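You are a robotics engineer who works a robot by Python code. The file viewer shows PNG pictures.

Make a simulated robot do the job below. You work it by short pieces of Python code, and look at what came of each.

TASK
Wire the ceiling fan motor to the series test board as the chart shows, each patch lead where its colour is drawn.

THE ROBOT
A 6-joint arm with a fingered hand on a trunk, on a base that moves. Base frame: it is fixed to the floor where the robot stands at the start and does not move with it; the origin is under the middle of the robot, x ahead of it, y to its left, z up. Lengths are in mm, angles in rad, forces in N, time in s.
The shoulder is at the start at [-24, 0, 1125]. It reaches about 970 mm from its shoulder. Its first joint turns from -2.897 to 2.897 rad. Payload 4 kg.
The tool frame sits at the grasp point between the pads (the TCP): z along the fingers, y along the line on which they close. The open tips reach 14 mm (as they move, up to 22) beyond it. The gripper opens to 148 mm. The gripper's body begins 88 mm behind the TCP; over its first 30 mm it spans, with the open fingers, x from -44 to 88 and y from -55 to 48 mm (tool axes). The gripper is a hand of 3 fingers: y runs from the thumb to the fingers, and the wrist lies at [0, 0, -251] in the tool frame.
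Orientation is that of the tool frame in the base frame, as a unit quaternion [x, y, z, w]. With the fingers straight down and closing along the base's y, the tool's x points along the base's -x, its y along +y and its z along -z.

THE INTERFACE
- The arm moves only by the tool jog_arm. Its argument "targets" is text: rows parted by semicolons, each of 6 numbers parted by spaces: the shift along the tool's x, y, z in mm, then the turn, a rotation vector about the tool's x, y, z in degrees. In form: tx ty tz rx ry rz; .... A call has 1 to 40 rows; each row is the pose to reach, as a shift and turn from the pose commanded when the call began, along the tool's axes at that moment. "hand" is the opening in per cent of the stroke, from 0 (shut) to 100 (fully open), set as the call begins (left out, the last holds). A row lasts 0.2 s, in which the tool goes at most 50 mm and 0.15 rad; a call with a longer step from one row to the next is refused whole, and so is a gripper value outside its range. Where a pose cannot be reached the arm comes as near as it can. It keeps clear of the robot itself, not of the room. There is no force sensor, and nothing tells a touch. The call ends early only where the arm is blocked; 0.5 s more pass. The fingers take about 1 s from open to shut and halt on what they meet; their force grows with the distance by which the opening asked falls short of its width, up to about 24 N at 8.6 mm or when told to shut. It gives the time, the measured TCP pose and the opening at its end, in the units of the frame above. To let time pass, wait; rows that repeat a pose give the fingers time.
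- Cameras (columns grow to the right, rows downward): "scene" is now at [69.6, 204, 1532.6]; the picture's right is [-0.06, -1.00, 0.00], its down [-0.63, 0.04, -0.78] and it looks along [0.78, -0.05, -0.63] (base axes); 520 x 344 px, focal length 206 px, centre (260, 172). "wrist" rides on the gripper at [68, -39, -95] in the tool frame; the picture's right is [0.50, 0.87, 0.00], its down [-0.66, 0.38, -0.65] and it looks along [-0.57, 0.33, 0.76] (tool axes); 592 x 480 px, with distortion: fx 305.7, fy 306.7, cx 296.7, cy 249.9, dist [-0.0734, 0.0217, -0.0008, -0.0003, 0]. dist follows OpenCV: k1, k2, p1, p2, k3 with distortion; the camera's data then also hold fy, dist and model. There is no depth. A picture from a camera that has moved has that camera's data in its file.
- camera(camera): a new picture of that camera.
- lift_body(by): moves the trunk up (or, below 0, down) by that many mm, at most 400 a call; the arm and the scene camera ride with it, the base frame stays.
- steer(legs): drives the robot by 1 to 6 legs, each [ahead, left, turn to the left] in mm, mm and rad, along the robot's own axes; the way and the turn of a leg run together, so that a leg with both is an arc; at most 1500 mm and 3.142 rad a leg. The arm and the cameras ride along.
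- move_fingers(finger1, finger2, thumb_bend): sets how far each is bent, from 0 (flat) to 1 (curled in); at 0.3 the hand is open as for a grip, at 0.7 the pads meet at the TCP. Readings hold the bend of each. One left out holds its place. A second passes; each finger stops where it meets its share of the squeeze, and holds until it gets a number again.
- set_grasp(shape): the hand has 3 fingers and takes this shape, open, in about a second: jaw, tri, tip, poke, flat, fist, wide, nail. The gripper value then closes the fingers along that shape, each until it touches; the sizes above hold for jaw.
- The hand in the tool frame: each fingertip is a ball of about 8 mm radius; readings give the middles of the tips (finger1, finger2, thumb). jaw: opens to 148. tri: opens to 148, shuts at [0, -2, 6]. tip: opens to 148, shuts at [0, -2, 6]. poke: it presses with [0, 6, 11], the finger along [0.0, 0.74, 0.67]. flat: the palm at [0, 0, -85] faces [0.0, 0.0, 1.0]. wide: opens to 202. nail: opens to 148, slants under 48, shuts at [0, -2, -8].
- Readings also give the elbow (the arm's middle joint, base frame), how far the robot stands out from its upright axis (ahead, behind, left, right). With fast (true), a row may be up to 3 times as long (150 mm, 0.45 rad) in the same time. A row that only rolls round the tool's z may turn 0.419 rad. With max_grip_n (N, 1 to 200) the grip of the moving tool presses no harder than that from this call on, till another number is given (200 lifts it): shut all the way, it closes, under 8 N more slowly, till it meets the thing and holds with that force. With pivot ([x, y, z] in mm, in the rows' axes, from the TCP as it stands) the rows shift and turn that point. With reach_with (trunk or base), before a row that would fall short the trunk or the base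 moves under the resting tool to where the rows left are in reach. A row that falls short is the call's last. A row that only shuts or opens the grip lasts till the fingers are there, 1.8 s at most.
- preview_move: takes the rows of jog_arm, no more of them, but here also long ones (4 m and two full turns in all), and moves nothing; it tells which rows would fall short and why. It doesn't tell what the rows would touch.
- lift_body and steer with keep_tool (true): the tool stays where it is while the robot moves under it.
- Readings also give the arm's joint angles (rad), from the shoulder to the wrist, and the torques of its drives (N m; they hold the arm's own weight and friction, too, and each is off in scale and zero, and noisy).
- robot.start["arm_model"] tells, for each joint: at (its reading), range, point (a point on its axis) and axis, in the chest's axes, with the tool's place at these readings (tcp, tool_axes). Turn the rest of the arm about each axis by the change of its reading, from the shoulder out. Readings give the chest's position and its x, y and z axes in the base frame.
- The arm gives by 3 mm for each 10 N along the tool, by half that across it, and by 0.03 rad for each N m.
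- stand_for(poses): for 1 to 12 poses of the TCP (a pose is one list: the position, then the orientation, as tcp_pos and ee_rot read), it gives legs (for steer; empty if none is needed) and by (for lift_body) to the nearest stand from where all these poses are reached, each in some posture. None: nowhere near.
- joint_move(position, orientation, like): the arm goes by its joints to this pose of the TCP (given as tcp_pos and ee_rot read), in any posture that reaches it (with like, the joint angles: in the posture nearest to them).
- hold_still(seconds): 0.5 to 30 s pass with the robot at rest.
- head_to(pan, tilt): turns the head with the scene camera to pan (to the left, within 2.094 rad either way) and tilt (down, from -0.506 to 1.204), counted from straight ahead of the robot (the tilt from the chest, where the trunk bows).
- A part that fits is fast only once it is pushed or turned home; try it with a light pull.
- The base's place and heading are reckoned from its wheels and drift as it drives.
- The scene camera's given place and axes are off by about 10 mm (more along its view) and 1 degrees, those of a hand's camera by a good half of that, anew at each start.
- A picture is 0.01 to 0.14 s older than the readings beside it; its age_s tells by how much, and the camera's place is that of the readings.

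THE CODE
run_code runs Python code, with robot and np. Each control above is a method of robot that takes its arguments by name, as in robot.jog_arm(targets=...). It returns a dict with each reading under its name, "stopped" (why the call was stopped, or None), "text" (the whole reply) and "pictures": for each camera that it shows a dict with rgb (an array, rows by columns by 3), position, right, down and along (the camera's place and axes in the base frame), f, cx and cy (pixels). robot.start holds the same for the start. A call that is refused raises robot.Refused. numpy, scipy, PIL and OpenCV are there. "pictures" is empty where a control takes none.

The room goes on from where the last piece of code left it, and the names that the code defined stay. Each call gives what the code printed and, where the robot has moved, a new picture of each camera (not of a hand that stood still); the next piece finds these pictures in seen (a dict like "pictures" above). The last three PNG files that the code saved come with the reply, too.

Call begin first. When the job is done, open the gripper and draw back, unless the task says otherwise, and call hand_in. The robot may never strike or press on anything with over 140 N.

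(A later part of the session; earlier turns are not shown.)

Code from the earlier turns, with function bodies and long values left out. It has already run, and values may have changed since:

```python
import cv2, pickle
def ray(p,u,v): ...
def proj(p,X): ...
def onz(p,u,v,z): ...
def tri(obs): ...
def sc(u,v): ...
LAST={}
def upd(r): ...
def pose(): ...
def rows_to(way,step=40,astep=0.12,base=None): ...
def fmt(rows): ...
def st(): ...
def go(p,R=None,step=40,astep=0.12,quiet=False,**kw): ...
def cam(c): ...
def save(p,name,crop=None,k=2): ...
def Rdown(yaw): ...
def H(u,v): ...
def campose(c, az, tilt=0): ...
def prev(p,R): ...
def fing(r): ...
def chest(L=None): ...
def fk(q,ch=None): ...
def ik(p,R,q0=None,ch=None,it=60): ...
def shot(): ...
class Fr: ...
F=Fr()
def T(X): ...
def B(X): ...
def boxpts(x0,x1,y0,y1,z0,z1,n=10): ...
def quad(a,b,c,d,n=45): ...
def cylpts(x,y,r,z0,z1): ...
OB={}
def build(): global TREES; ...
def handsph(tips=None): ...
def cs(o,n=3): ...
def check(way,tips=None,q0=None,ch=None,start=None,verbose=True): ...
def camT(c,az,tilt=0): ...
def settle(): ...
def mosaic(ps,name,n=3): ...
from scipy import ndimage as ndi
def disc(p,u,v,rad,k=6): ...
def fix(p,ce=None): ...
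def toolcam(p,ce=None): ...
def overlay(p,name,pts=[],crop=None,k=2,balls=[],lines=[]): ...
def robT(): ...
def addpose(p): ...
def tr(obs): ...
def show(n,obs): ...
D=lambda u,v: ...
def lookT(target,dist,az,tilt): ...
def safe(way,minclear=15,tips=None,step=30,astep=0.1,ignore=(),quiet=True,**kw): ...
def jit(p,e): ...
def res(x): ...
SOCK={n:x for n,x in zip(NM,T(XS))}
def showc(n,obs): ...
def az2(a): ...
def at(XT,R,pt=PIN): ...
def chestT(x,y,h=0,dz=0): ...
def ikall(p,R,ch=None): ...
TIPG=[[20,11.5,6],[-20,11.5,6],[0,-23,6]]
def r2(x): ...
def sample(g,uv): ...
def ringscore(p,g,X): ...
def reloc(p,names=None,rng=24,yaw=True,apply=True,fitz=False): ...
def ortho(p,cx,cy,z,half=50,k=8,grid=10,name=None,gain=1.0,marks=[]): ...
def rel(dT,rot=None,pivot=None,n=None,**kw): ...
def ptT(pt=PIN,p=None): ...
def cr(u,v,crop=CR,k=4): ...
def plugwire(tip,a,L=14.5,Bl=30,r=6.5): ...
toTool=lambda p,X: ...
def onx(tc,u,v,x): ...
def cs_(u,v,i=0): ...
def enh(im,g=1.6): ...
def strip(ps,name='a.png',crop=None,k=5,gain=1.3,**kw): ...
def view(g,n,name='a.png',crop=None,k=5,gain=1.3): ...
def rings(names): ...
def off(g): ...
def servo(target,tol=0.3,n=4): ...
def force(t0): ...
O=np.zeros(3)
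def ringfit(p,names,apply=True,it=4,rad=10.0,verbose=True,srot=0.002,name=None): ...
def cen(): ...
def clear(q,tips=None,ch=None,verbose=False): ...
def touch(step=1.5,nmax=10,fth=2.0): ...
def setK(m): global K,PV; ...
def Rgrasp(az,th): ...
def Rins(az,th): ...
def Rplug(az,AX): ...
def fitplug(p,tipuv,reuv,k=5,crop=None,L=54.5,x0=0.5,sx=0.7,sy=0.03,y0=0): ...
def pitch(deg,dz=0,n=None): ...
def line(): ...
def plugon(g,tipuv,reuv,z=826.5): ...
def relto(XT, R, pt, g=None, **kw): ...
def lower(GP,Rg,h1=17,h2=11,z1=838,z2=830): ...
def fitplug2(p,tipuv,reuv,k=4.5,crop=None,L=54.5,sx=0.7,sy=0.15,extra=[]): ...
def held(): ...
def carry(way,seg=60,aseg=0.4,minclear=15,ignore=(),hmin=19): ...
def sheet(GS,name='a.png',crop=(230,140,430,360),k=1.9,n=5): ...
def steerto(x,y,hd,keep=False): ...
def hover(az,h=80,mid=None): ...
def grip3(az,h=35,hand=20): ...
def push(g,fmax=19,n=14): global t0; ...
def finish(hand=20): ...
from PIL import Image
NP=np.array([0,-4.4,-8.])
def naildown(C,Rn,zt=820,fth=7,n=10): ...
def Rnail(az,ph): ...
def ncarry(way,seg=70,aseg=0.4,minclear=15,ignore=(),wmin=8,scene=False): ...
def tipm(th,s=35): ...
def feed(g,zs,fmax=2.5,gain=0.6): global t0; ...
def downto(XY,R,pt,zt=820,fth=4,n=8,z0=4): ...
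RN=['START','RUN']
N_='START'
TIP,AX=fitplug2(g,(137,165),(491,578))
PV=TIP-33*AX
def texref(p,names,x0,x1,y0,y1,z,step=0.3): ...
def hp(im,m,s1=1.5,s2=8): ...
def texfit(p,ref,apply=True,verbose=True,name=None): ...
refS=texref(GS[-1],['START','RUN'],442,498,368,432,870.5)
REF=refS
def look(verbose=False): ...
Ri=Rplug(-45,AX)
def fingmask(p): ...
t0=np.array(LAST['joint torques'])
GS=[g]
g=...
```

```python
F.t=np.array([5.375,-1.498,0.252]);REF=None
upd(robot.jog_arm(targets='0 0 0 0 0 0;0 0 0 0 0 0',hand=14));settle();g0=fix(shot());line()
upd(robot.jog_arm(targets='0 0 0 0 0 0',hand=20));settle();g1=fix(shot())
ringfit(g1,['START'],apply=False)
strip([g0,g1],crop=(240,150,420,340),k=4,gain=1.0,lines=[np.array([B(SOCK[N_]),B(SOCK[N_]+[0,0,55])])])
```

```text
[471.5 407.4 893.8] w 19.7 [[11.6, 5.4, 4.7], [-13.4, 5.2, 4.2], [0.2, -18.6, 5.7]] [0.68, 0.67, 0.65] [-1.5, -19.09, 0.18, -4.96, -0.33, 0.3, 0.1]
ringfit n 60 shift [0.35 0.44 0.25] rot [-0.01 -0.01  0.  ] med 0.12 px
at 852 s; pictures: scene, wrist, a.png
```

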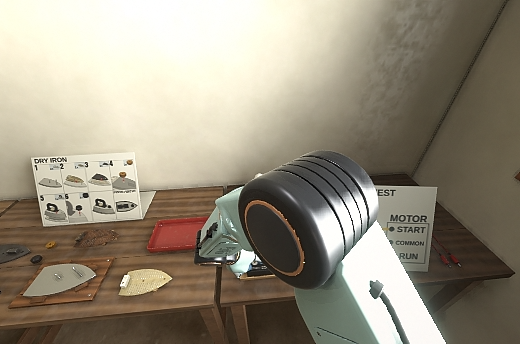

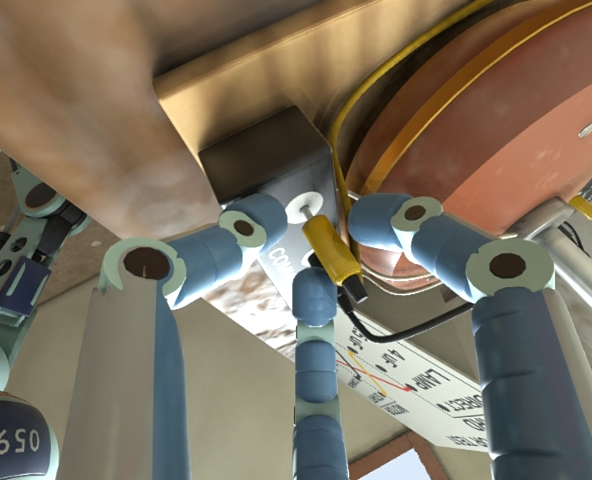

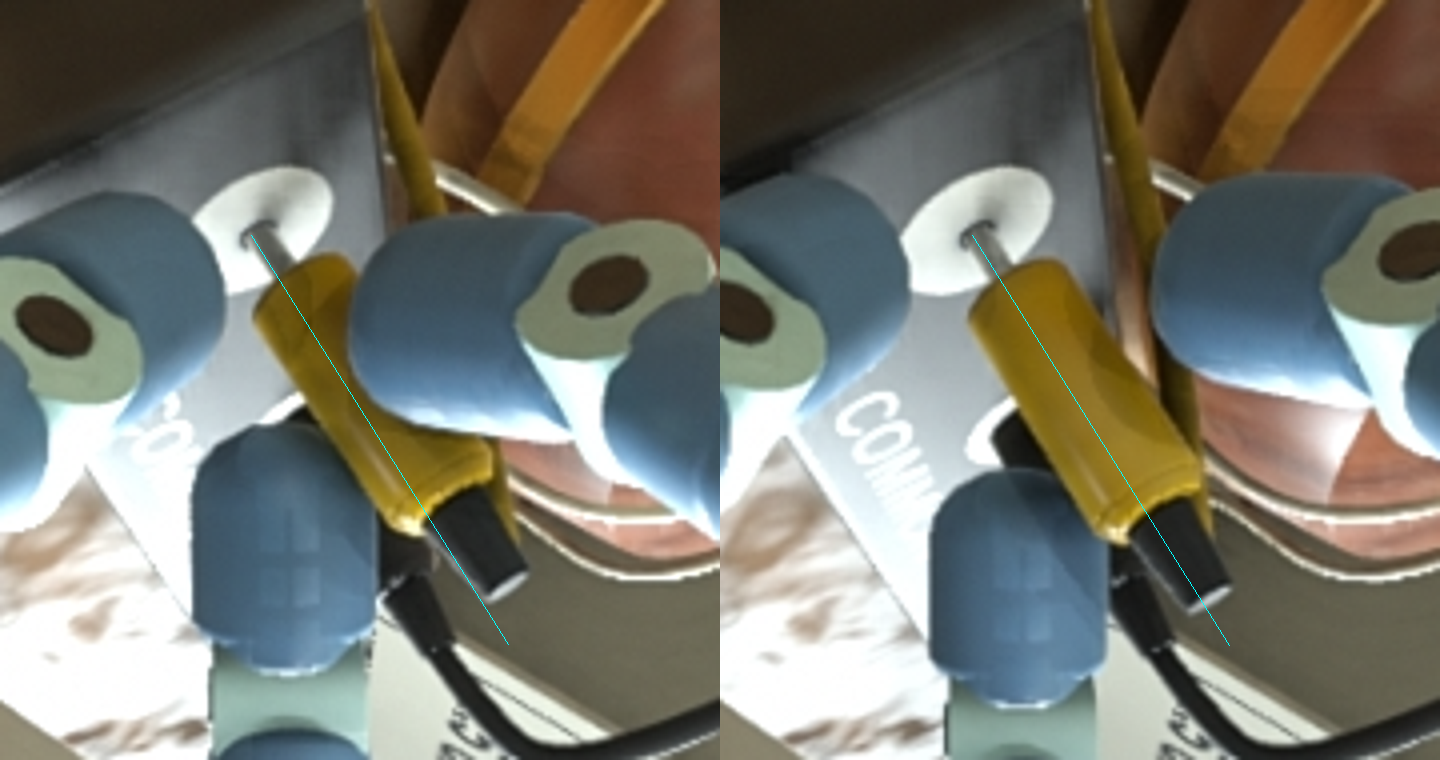

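```python
setK(0);RN=['START','RUN'];Rv=Rins(0,0)
w=[at(SOCK[N_]+[0,0,52],Rins(-30,15),O),at(SOCK[N_]+[0,0,52],Rv,O)];check(w,tips=TIPG)
for p_,R_ in w:
    relto(T(p_),R_,O);settle()
g=look(True);print(ptT(O,g)-SOCK[N_],F.t);save(g,'a.png')
```

```text
ikerr 0.0 q [-0.39  0.51  1.77 -0.08  0.74  0.45] fing-plugC:11 fing-motor:13 fing-table:64 hand-plugC:87
ringfit n 108 shift [0.09 0.25 0.18] rot [ 0.03  0.   -0.01] med 0.21 px
[-0.78   0.291 51.591] [ 5.38  -1.23   0.432]
at 856 s; pictures: scene, wrist, a.png
```

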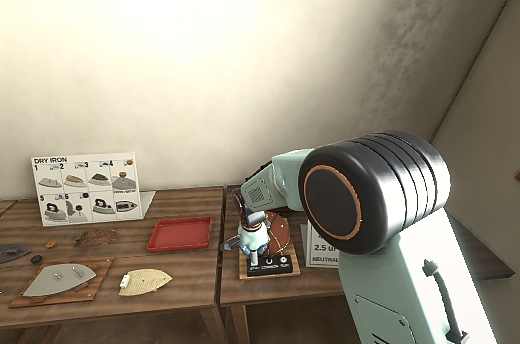

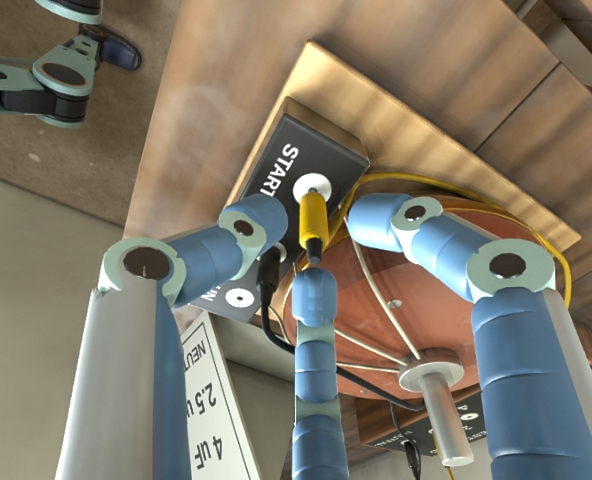

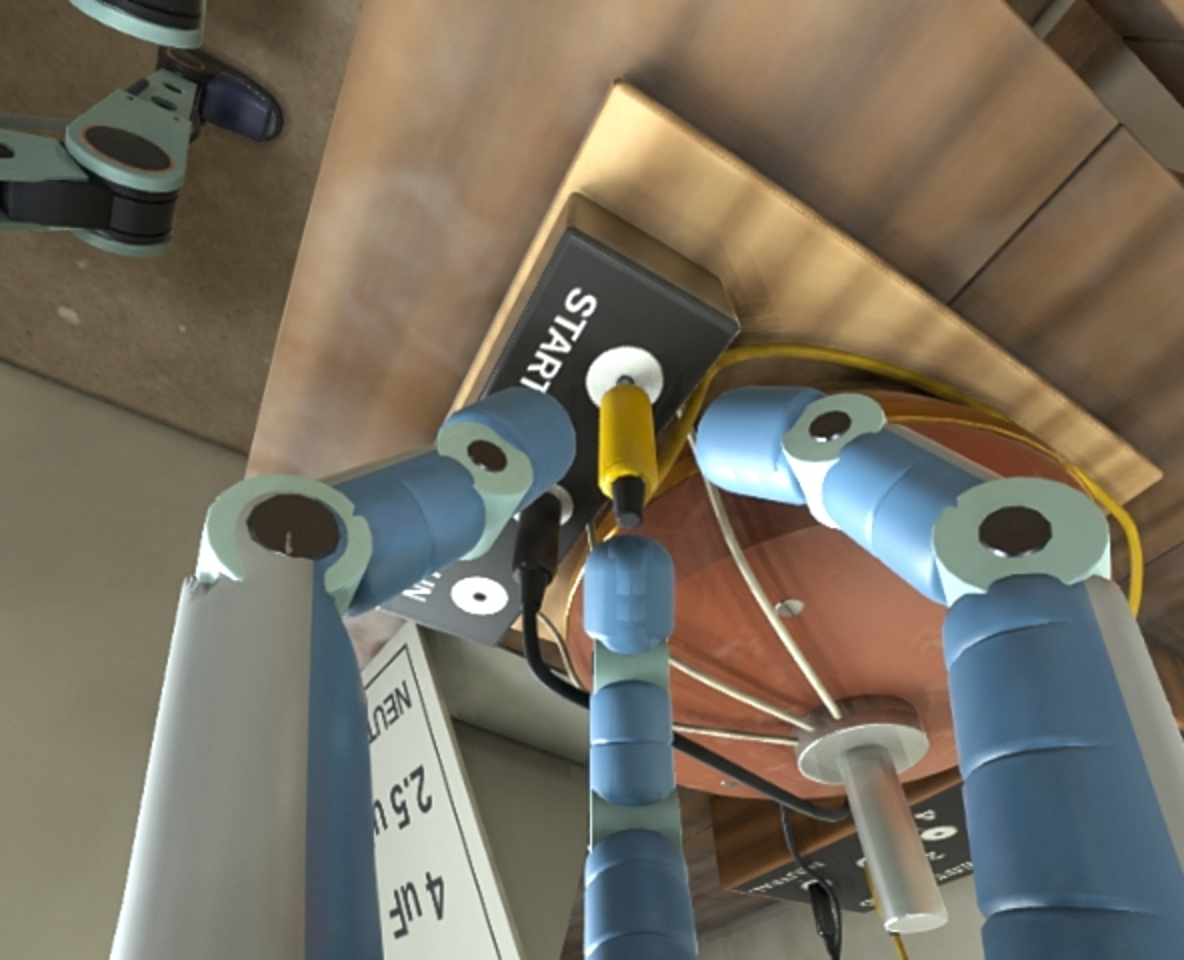

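```python
for z in (865,875,885): print(T(onz(g,*H(698,395),z)))
Rv=Rins(-8,0);relto(SOCK[N_]+[0,0,36],Rv,O,g);settle();g0=look();print(ptT(O,g0)-SOCK[N_])
e=ptT(O,g0)-SOCK[N_]-[0,0,36]
if np.abs(e).max()>0.8: rel(-e);settle();g0=look();print(ptT(O,g0)-SOCK[N_])
upd(robot.jog_arm(targets='0 0 0 0 0 0',hand=0,max_grip_n=200));settle();line();g=look();strip([g0,g],crop=(240,140,420,340),k=4,gain=1.1)
```

```text
[494.436 407.573 864.568]
[489.736 411.854 874.568]
[485.035 416.135 884.568]
[ 1.224  0.328 34.857]
[-0.401  0.323 36.353]
[477.7 405.2 896.8] w 7.3 [[7.9, 4.4, 6.0], [-11.5, 8.6, 6.3], [-0.3, -10.4, 5.9]] [0.7, 0.67, 0.68] [-0.98, -19.77, 0.28, -6.16, -0.03, -0.27, 0.09]
at 861 s; pictures: scene, wrist, a.png
```

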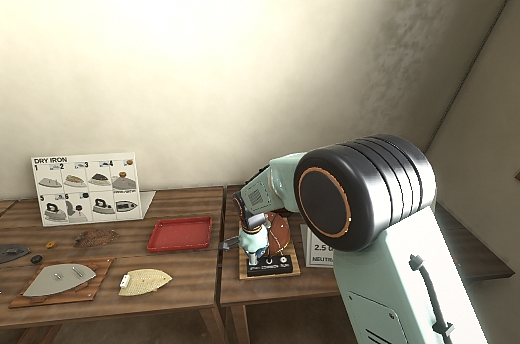

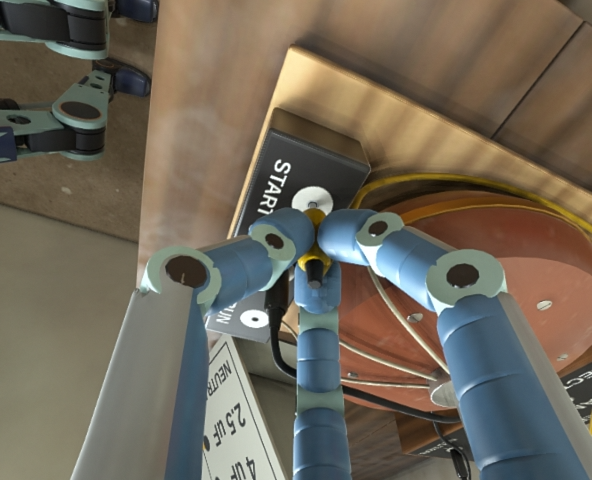

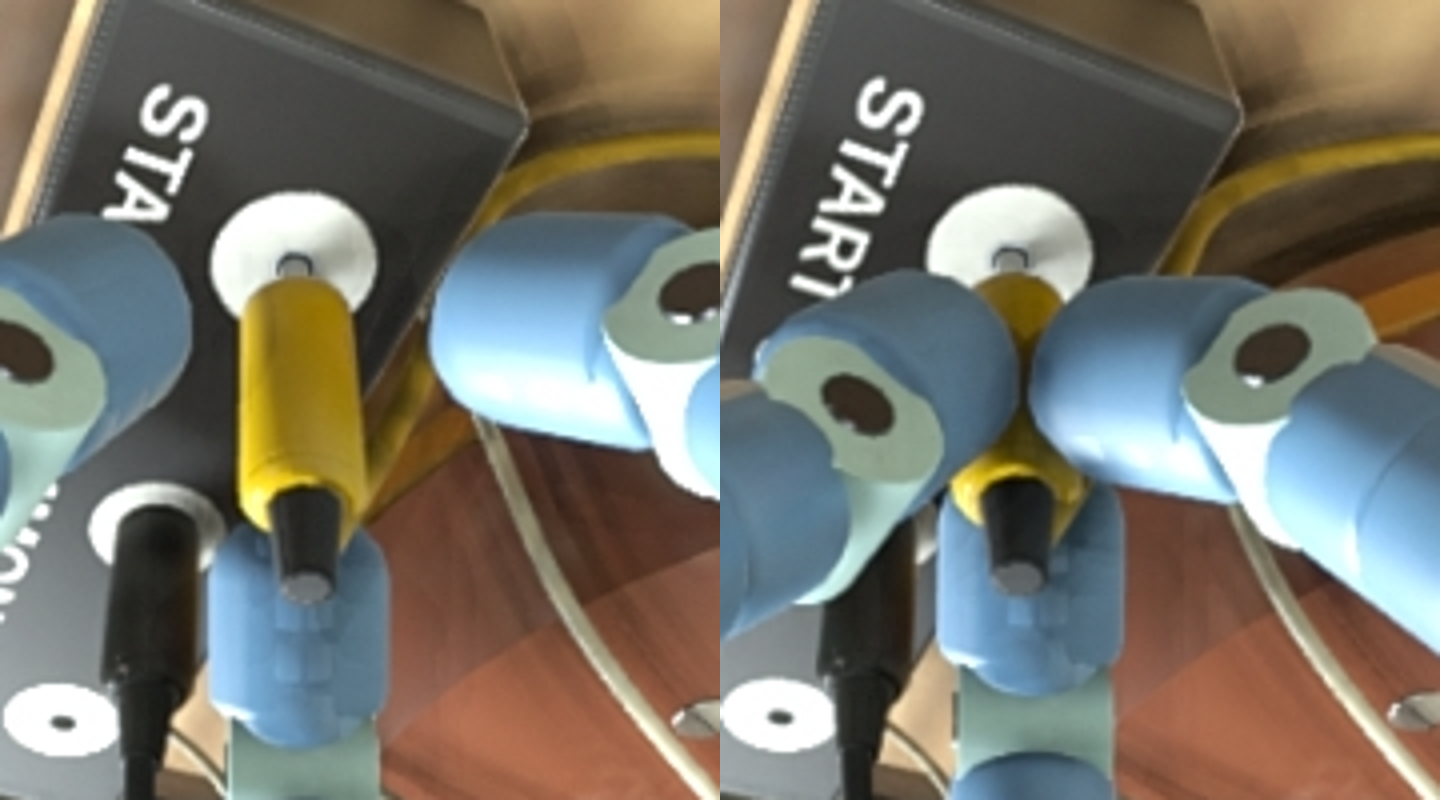

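```python
g=push(g)
```

```text
[ 0.936 -1.322 31.032]
[ 0.841 -0.483 30.949] [-0.2 -0.7  2.5]
[ 0.524  0.22  29.368] [-0.1 -0.7  2.9]
[ 0.316  0.143 27.594] [ 0.2 -0.4  3. ]
[-0.179  1.089 26.926] [ 0.6 -0.7  4.3]
[-0.207  0.75  26.007] [ 0.6 -0.4  5.7]
[-0.857  0.443 24.563] [0.6 0.7 9. ]
[-0.787  0.276 23.318] [ 0.5  0.4 10.6]
[-0.16   0.948 21.475] [0.5 0.2 8.8]
[ 0.365  0.752 19.829] [-0.6  1.5 10.4]
[-0.093  0.508 19.039] [ 0.   2.  14.2]
[ 0.014  0.976 19.   ] [-0.   4.  18.5]
[-0.286  0.984 18.831] [ 0.8  4.3 22.7]
at 873 s; pictures: scene, wrist, a.png
```

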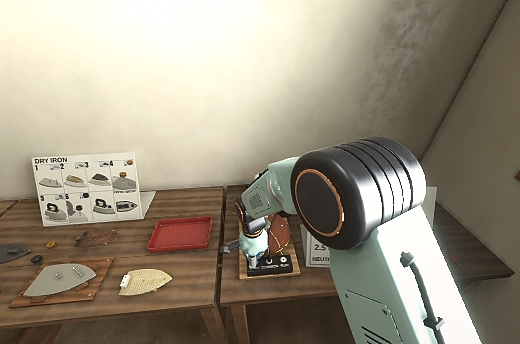

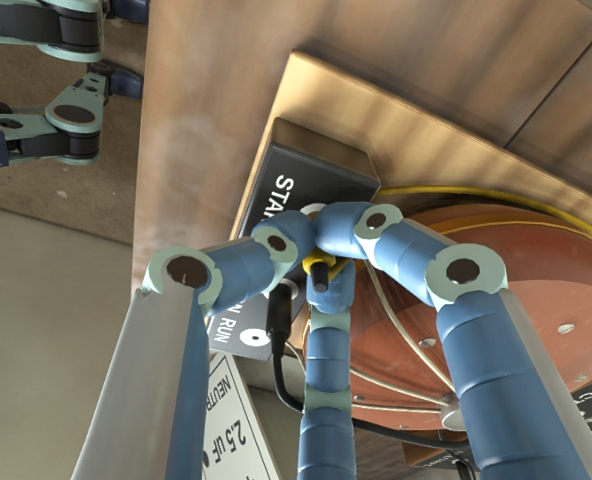

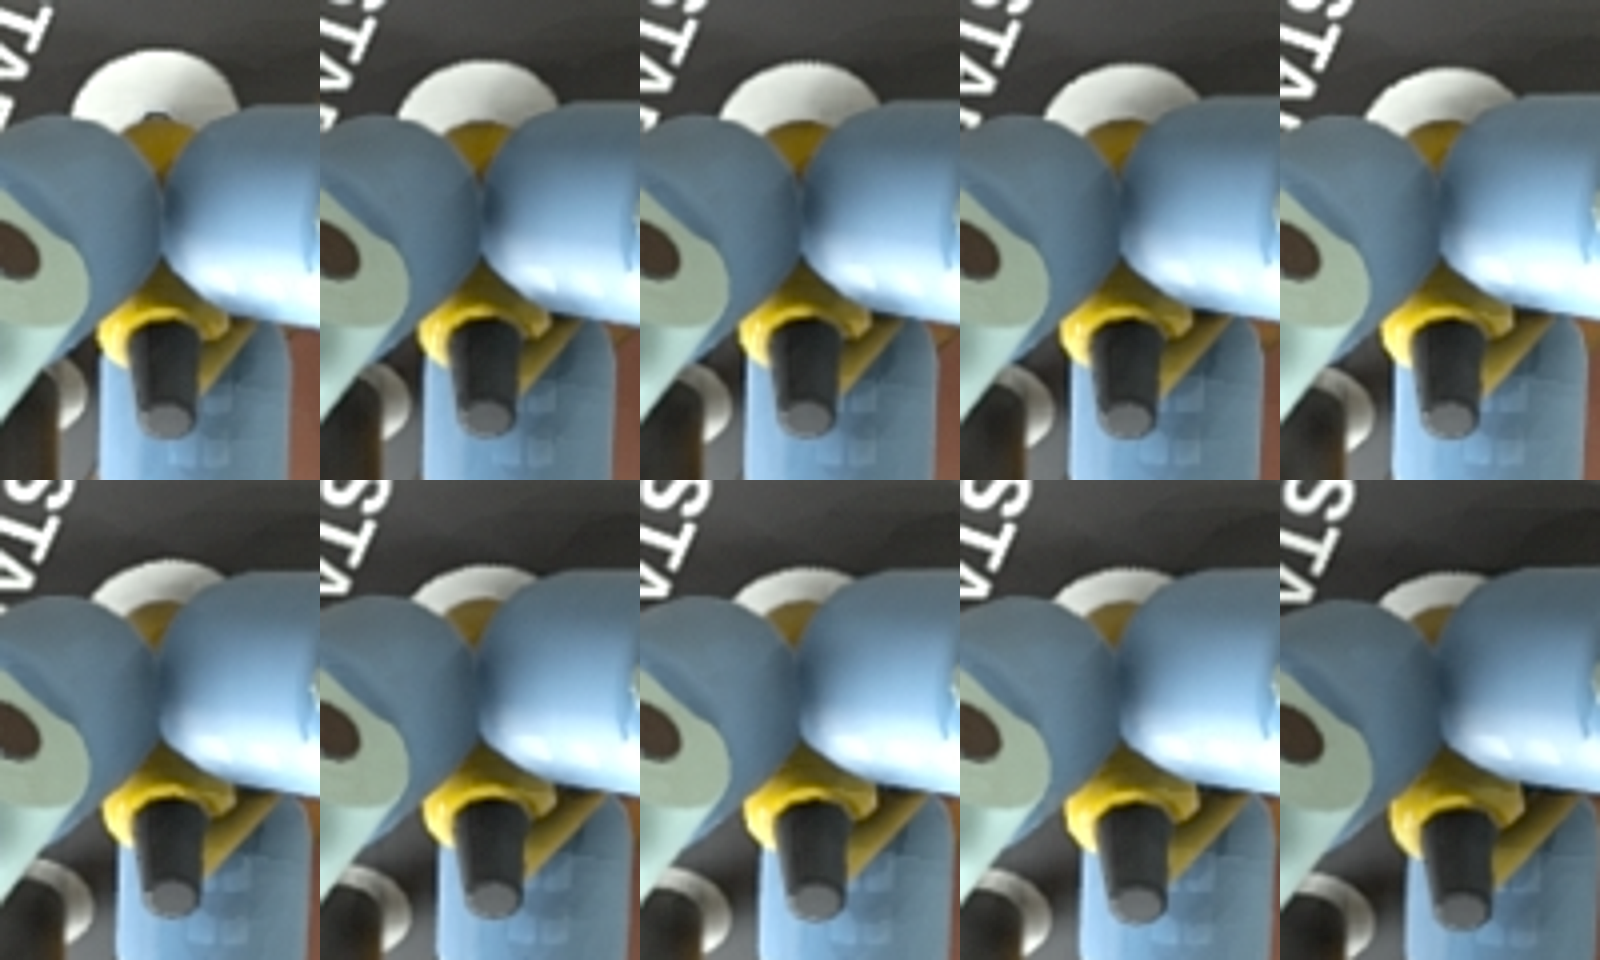

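```python
g=finish();rel([0,0,45]);settle();g2=look();rel([0,0,90]);settle();g3=fix(shot())
OB['plugS']=cylpts(472,404,7,870,912);build()
strip([g,g2,g3],crop=(200,60,480,400),k=1.8)
```

```text
[-0.135  1.159 18.702] [ 0.7  4.7 16.3]
[-0.132  1.08  18.794] [ 0.8  5.  13.1]
[ 0.053  0.91  19.094] [1.2 5.1 6.1]
[ 0.01   0.726 19.04 ] [1.3 3.4 3.2]
[-0.329  0.679 19.149] [-0.8  2.8  0.1]
[-0.199  0.401 19.071] [-0.2  2.9 -5.7]
at 881 s; pictures: scene, wrist, b.png, a.png
```

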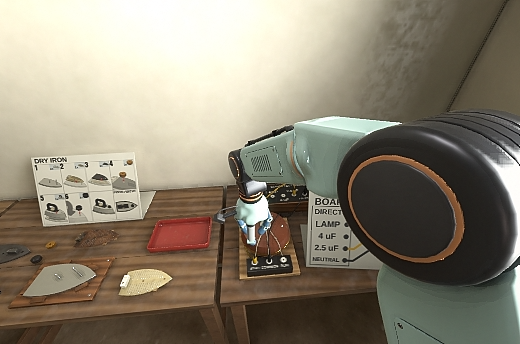

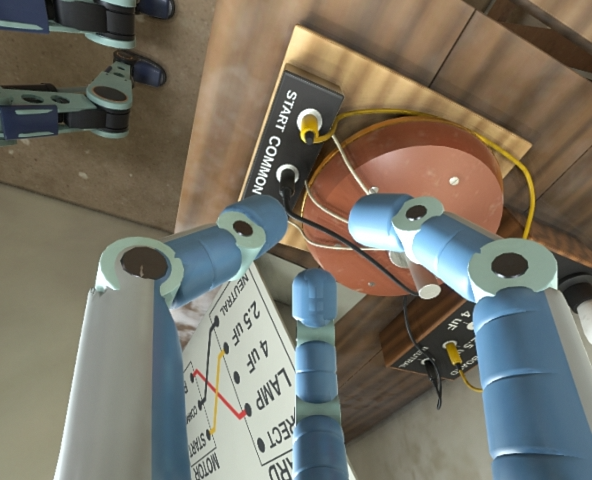

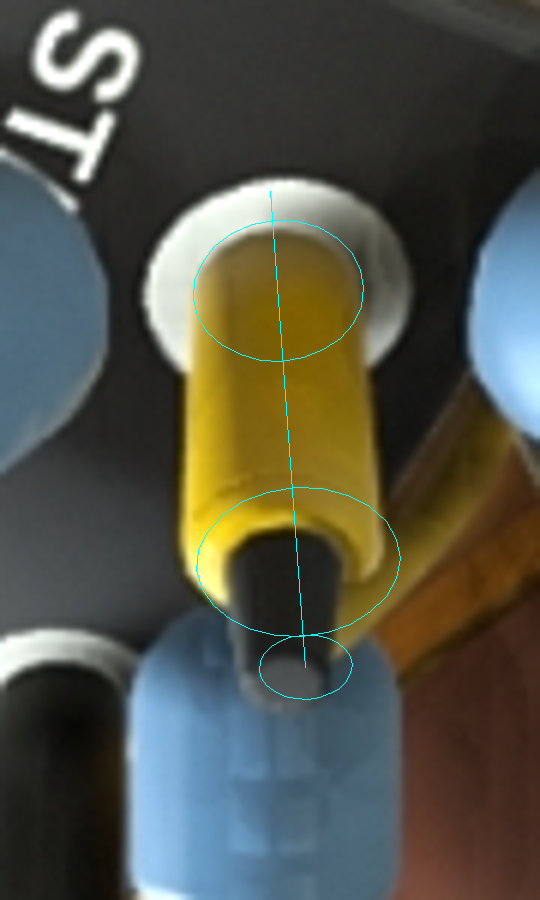

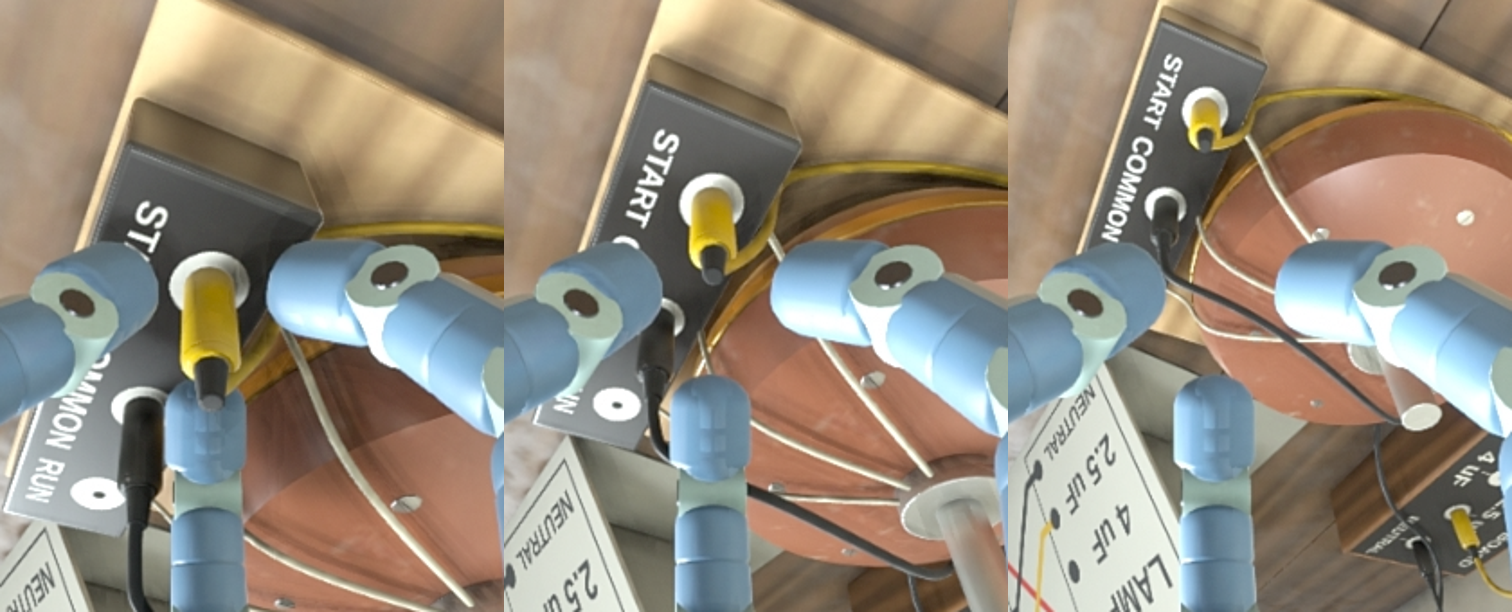

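```python
safe([at([470,404,1120],Rins(-8,0),O)],minclear=20)
w=[camT([520,330,1270],20,25)];check(w);safe(w,minclear=20);upd(robot.jog_arm(targets='0 0 0 0 0 0',hand=100));settle();gt=fix(shot());save(gt,'a.png')
upd(robot.head_to(pan=0.1,tilt=0.7));s=cam('scene');Image.fromarray(enh(overlay(s,None,crop=(200,120,400,300),k=5),1.3)).save('c.png')
```

```text
ikerr 0.0 q [-0.18  0.03  2.21  2.76  0.41 -0.78] fing-motor:153 fing-chart:158 hand-chart:181 fing-plugC:194
at 889 s; pictures: scene, wrist, a.png, c.png
```

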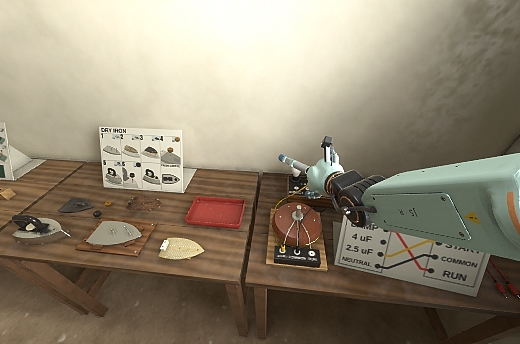

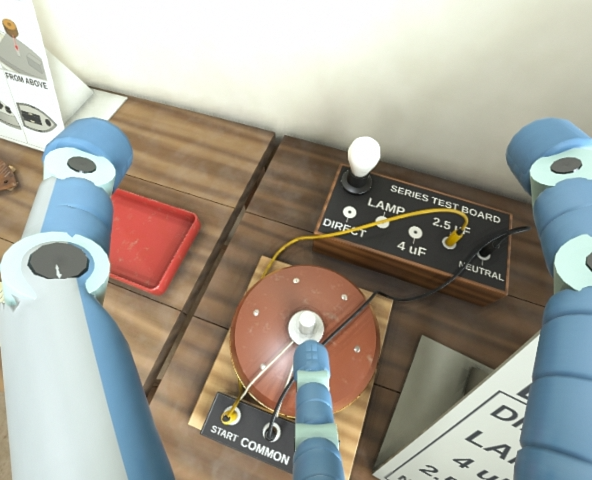

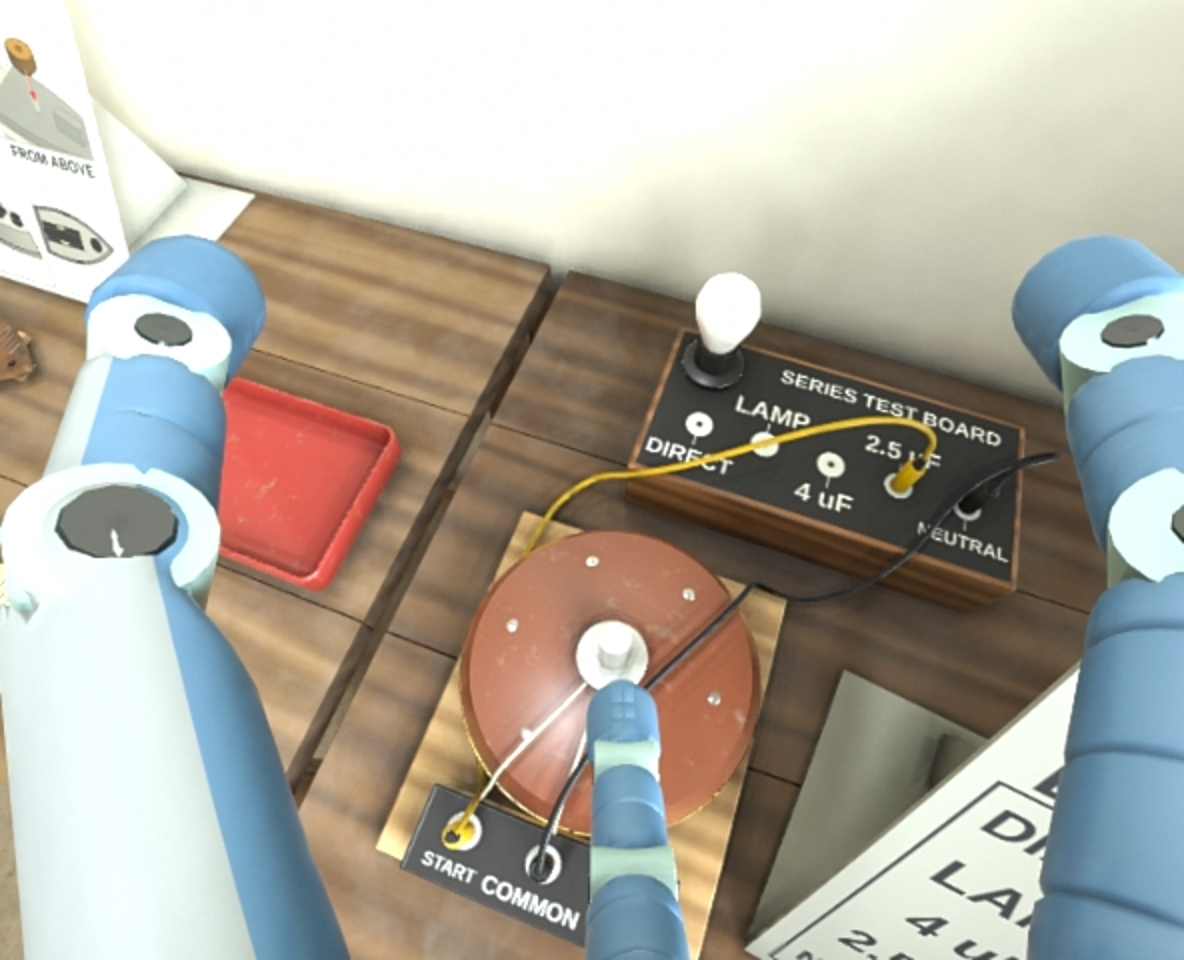

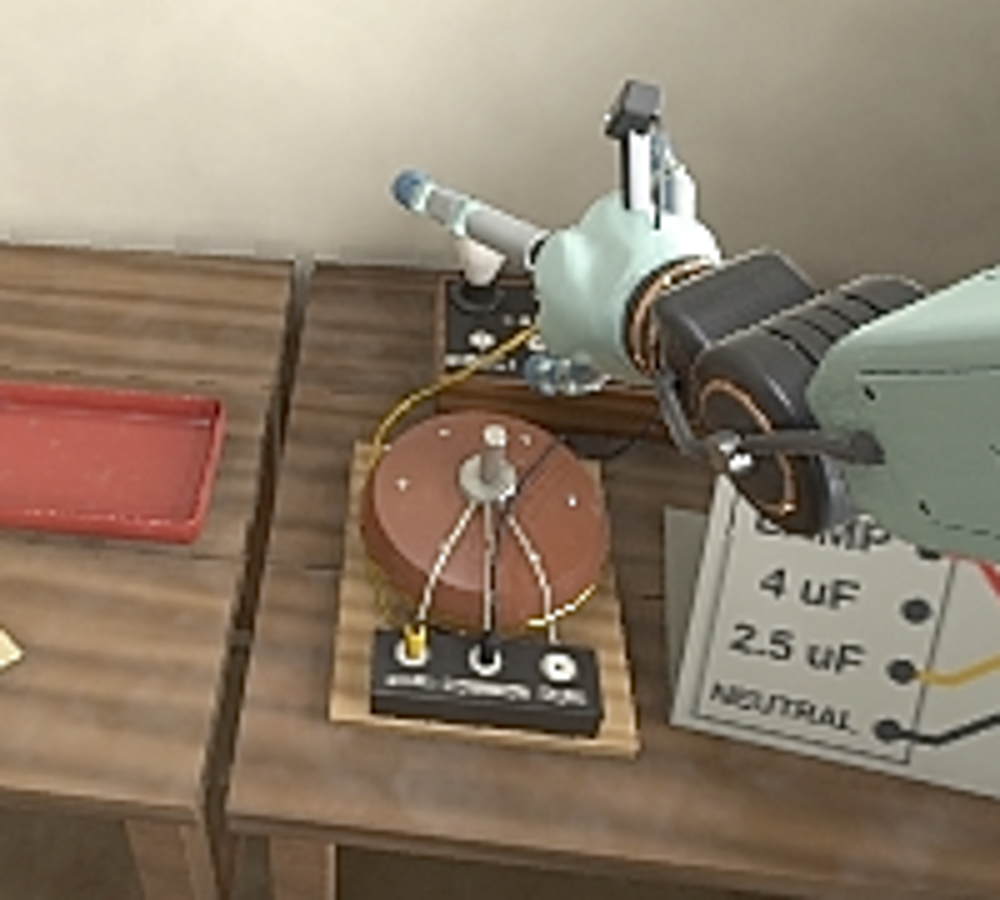

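```python
w=[at([430,210,1230],Rins(-60,15),O)];check(w);safe(w,minclear=30)
steerto(20,-200,0);upd(robot.head_to(pan=-0.3,tilt=0.85));F.t[2]=0
for az in (-90,-135,90,135,180):
    w=[at([450,-330,1010],Rins(az,0),O)];print(az,end=' ');check([at([440,-330,1200],Rins(-60,0),O)]+w)
s=cam('scene');save(s,'c.png')
```

```text
ikerr 0.0 q [-0.16 -0.08  1.69 -0.27  1.31  1.26] fing-motor:125 fing-chart:140 fing-plugC:178 hand-chart:190
(array([  24.604, -189.697]), np.float64(0.2805120692206202)) None
-90 ikerr 0.0 q [0.33 0.27 1.86 0.06 0.88 1.22] hand-chart:61 fing-chart:63 fing-rightwall:106 hand-rightwall:123
-135 ikerr 0.0 q [0.33 0.27 1.86 0.06 0.88 2.  ] fing-chart:44 fing-rightwall:97 hand-chart:108 hand-rightwall:123
90 ikerr 0.0 q [ 0.33  0.27  1.86  0.06  0.88 -1.92] fing-chart:58 fing-rightwall:95 hand-chart:115 hand-rightwall:120
135 ikerr 171.0 q [0.33 0.27 1.86 0.06 0.88 3.  ] fing-chart:73 hand-rightwall:81 fing-rightwall:95 hand-chart:116
180 ikerr 0.0 q [0.33 0.27 1.86 0.06 0.88 2.79] fing-chart:61 hand-rightwall:89 fing-rightwall:95 hand-chart:115
at 898 s; pictures: scene, wrist, c.png
```

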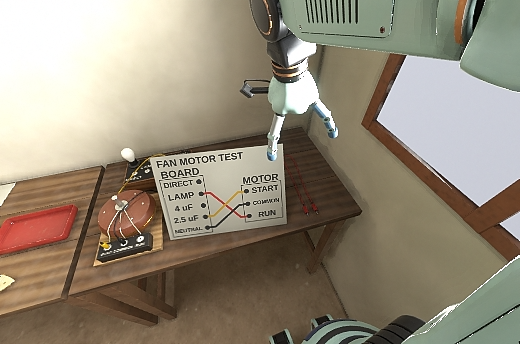

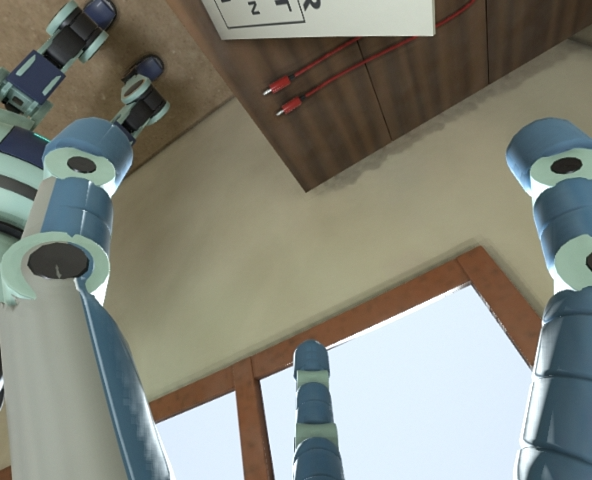

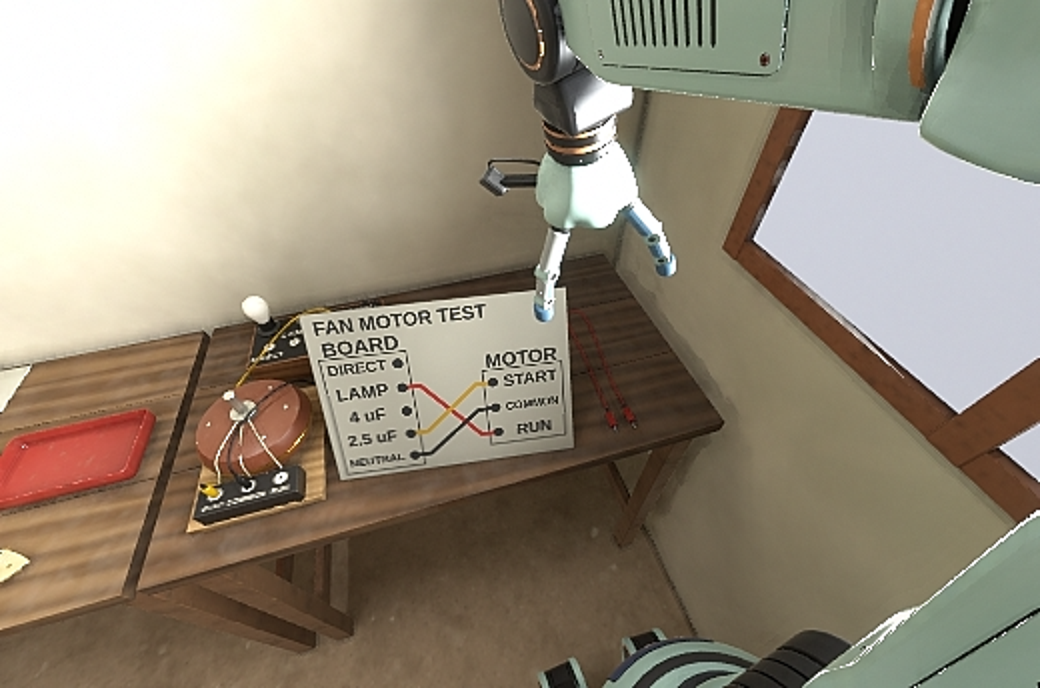

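```python
upd(robot.set_grasp(shape='nail'));upd(robot.jog_arm(targets='0 0 0 0 0 0',hand=18,max_grip_n=10));settle()
w=[at([440,-340,1200],Rins(-20,0),O),at([440,-345,1100],Rins(60,0),O),at([500,-340,900],Rins(90,0),O)];check(w);safe(w,minclear=25);settle();g=fix(shot());save(g,'a.png')
ortho(g,460,-315,826.5,half=70,k=7,grid=10,name='b.png',gain=1.6)
```

```text
ikerr 0.0 q [ 0.31  0.56  1.74  0.06  0.71 -1.91] hand-chart:69 fing-table:80 fing-chart:87 arm-chart:89
at 909 s; pictures: scene, wrist, a.png, b.png
```

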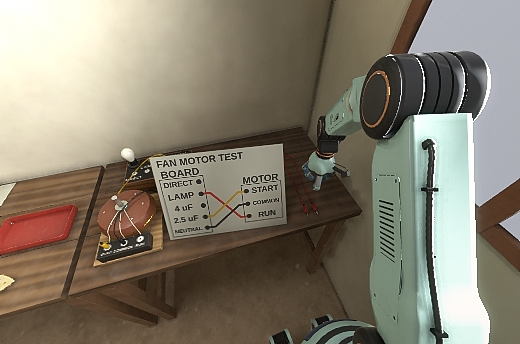

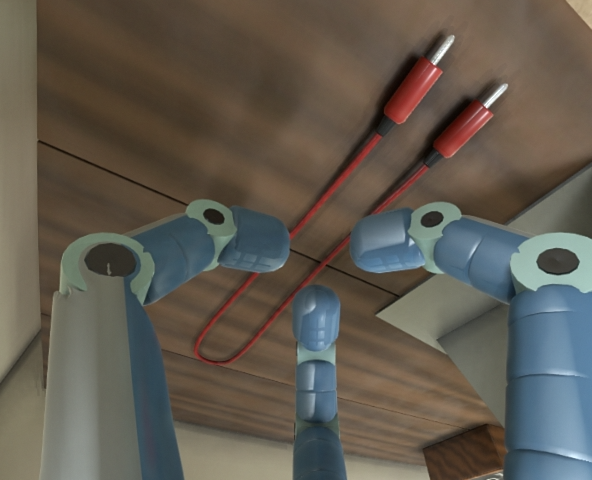

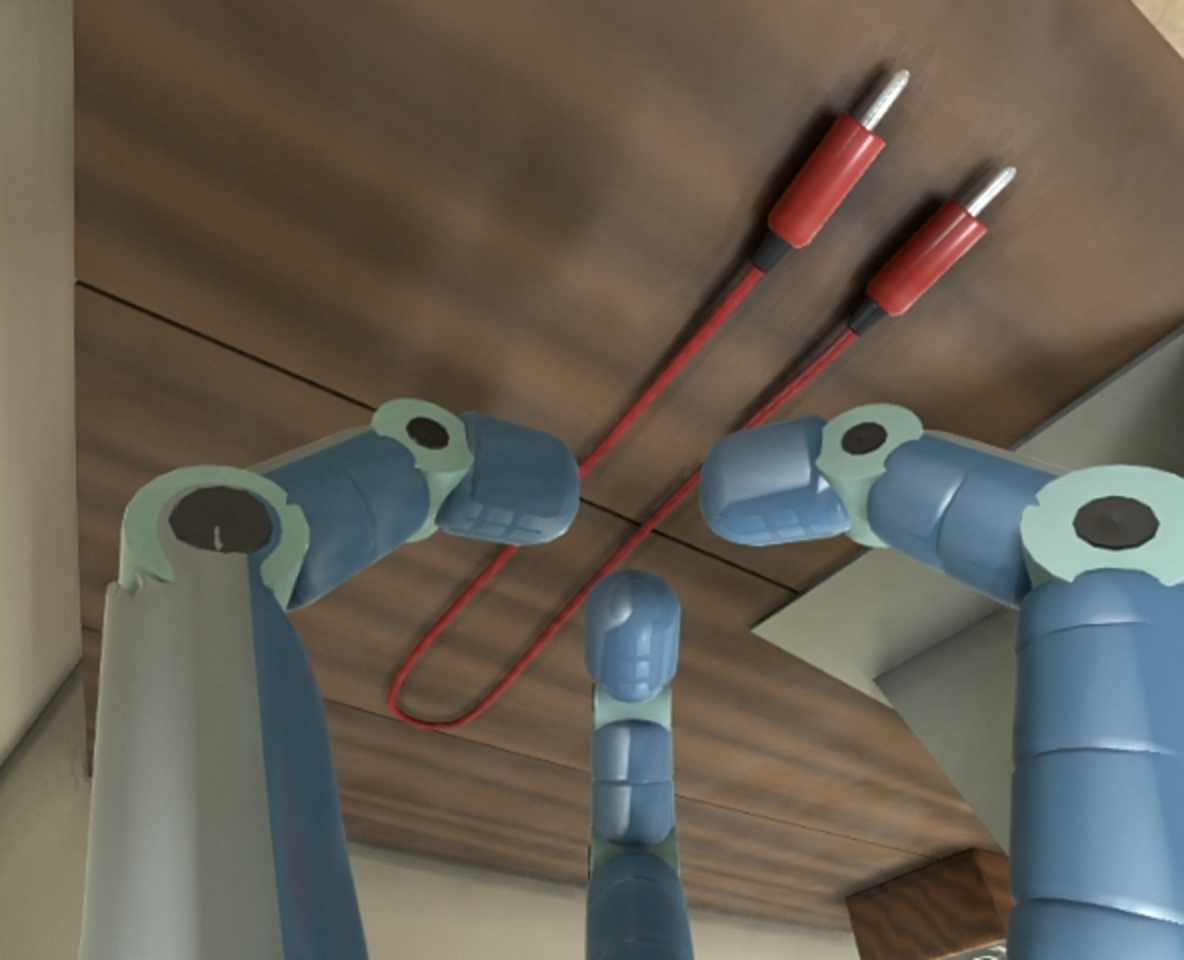

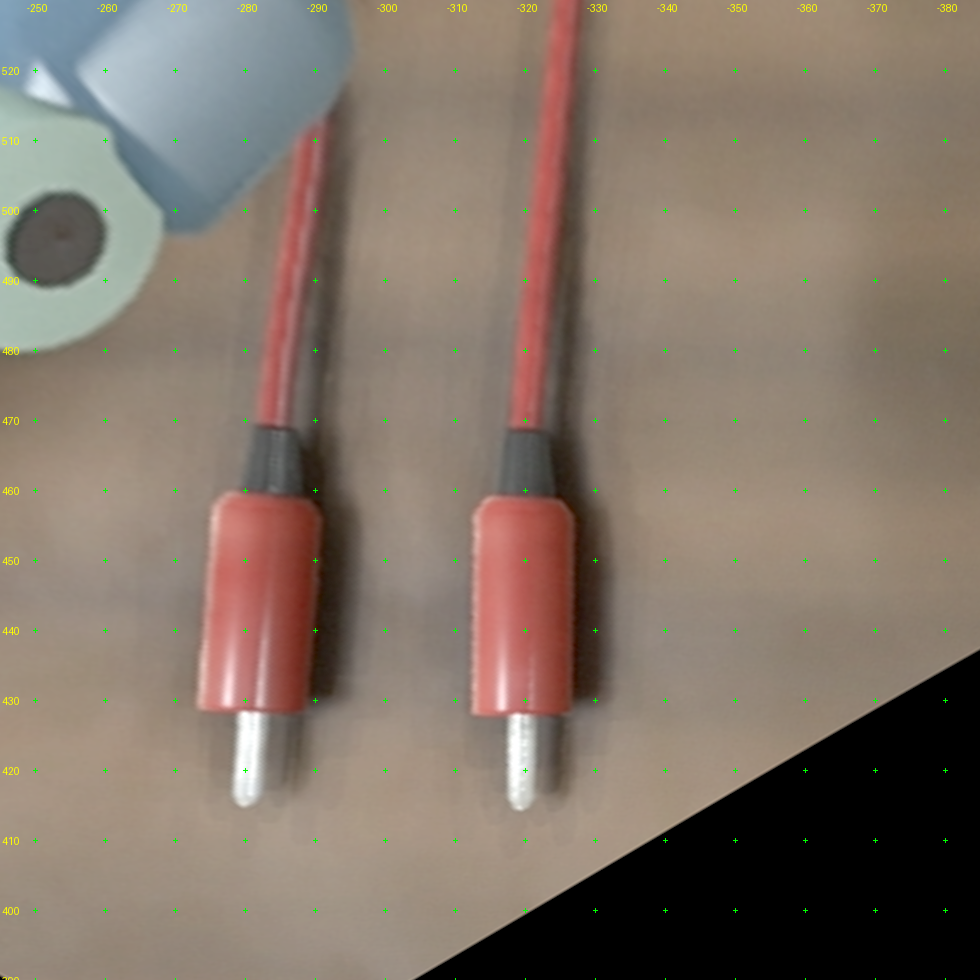

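```python
azR=175.6;C=np.array([415,-279.9,826.5])-29.3*az2(azR);print(C);Rn=Rnail(azR,0)
w=[at([C[0]+10,C[1]-15,890],Rn,NP),at([C[0],C[1],862],Rn,NP)]
check(w+[at([C[0],C[1],831],Rn,NP)]);safe(w,minclear=8);settle();g=fix(shot());print(ptT(NP,g))
ortho(g,C[0],C[1],826.5,half=50,k=9,name='b.png',gain=1.5,marks=[C[:2]])
```

```text
[ 444.214 -282.148  826.5  ]
ikerr 0.0 q [ 0.21  0.61  1.99  0.07  0.41 -1.75] fing-table:3 hand-chart:20 fing-chart:31 arm-chart:56
[ 445.161 -281.255  861.984]
at 912 s; pictures: scene, wrist, b.png
```

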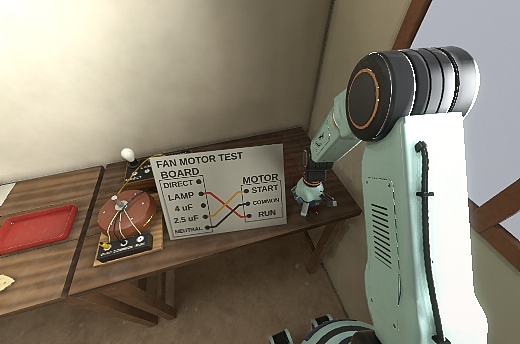

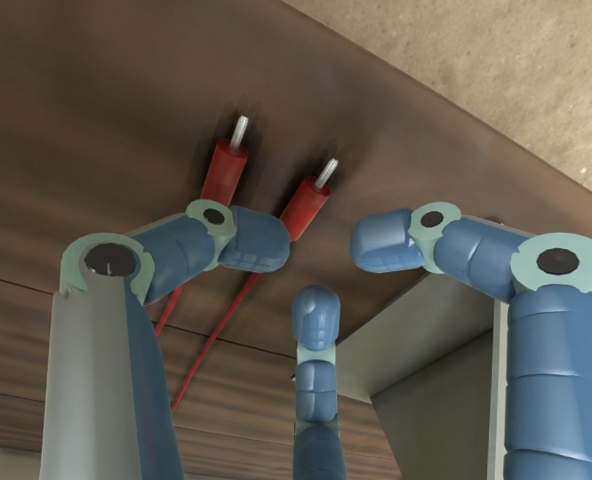

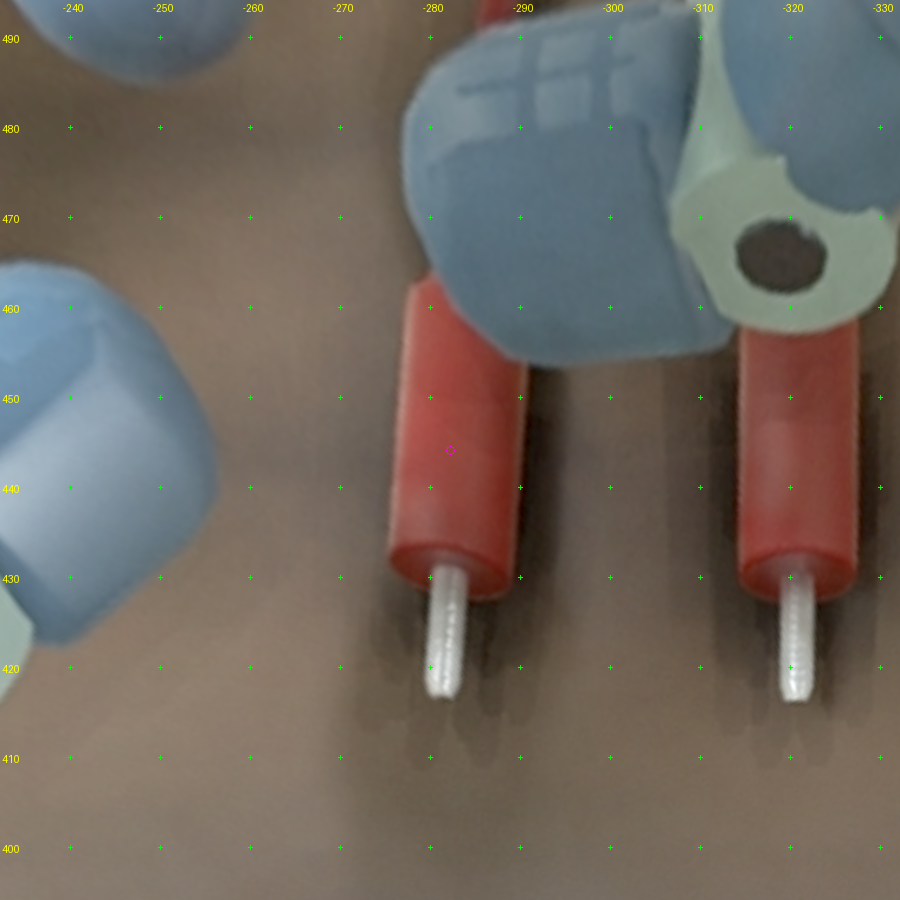

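```python
C=np.array([445.7,-283.4,826.5])
GS=naildown(C,Rn,fth=6,n=8)
sheet(GS[-5:],crop=(240,170,390,330),k=2)
```

```text
[ 444.105 -281.208  835.91 ]
[ 442.7 -279.8  835.1] [ 441.9 -281.3  834.7] [ 0.  -0.2  1.2] [ 0.   0.  -0.2]
[ 442.8 -279.9  834.6] [ 442.3 -282.3  835. ] [-0.5 -0.7  6.4] [ 0.   0.  -0.2]
at 915 s; pictures: scene, wrist, a.png
```

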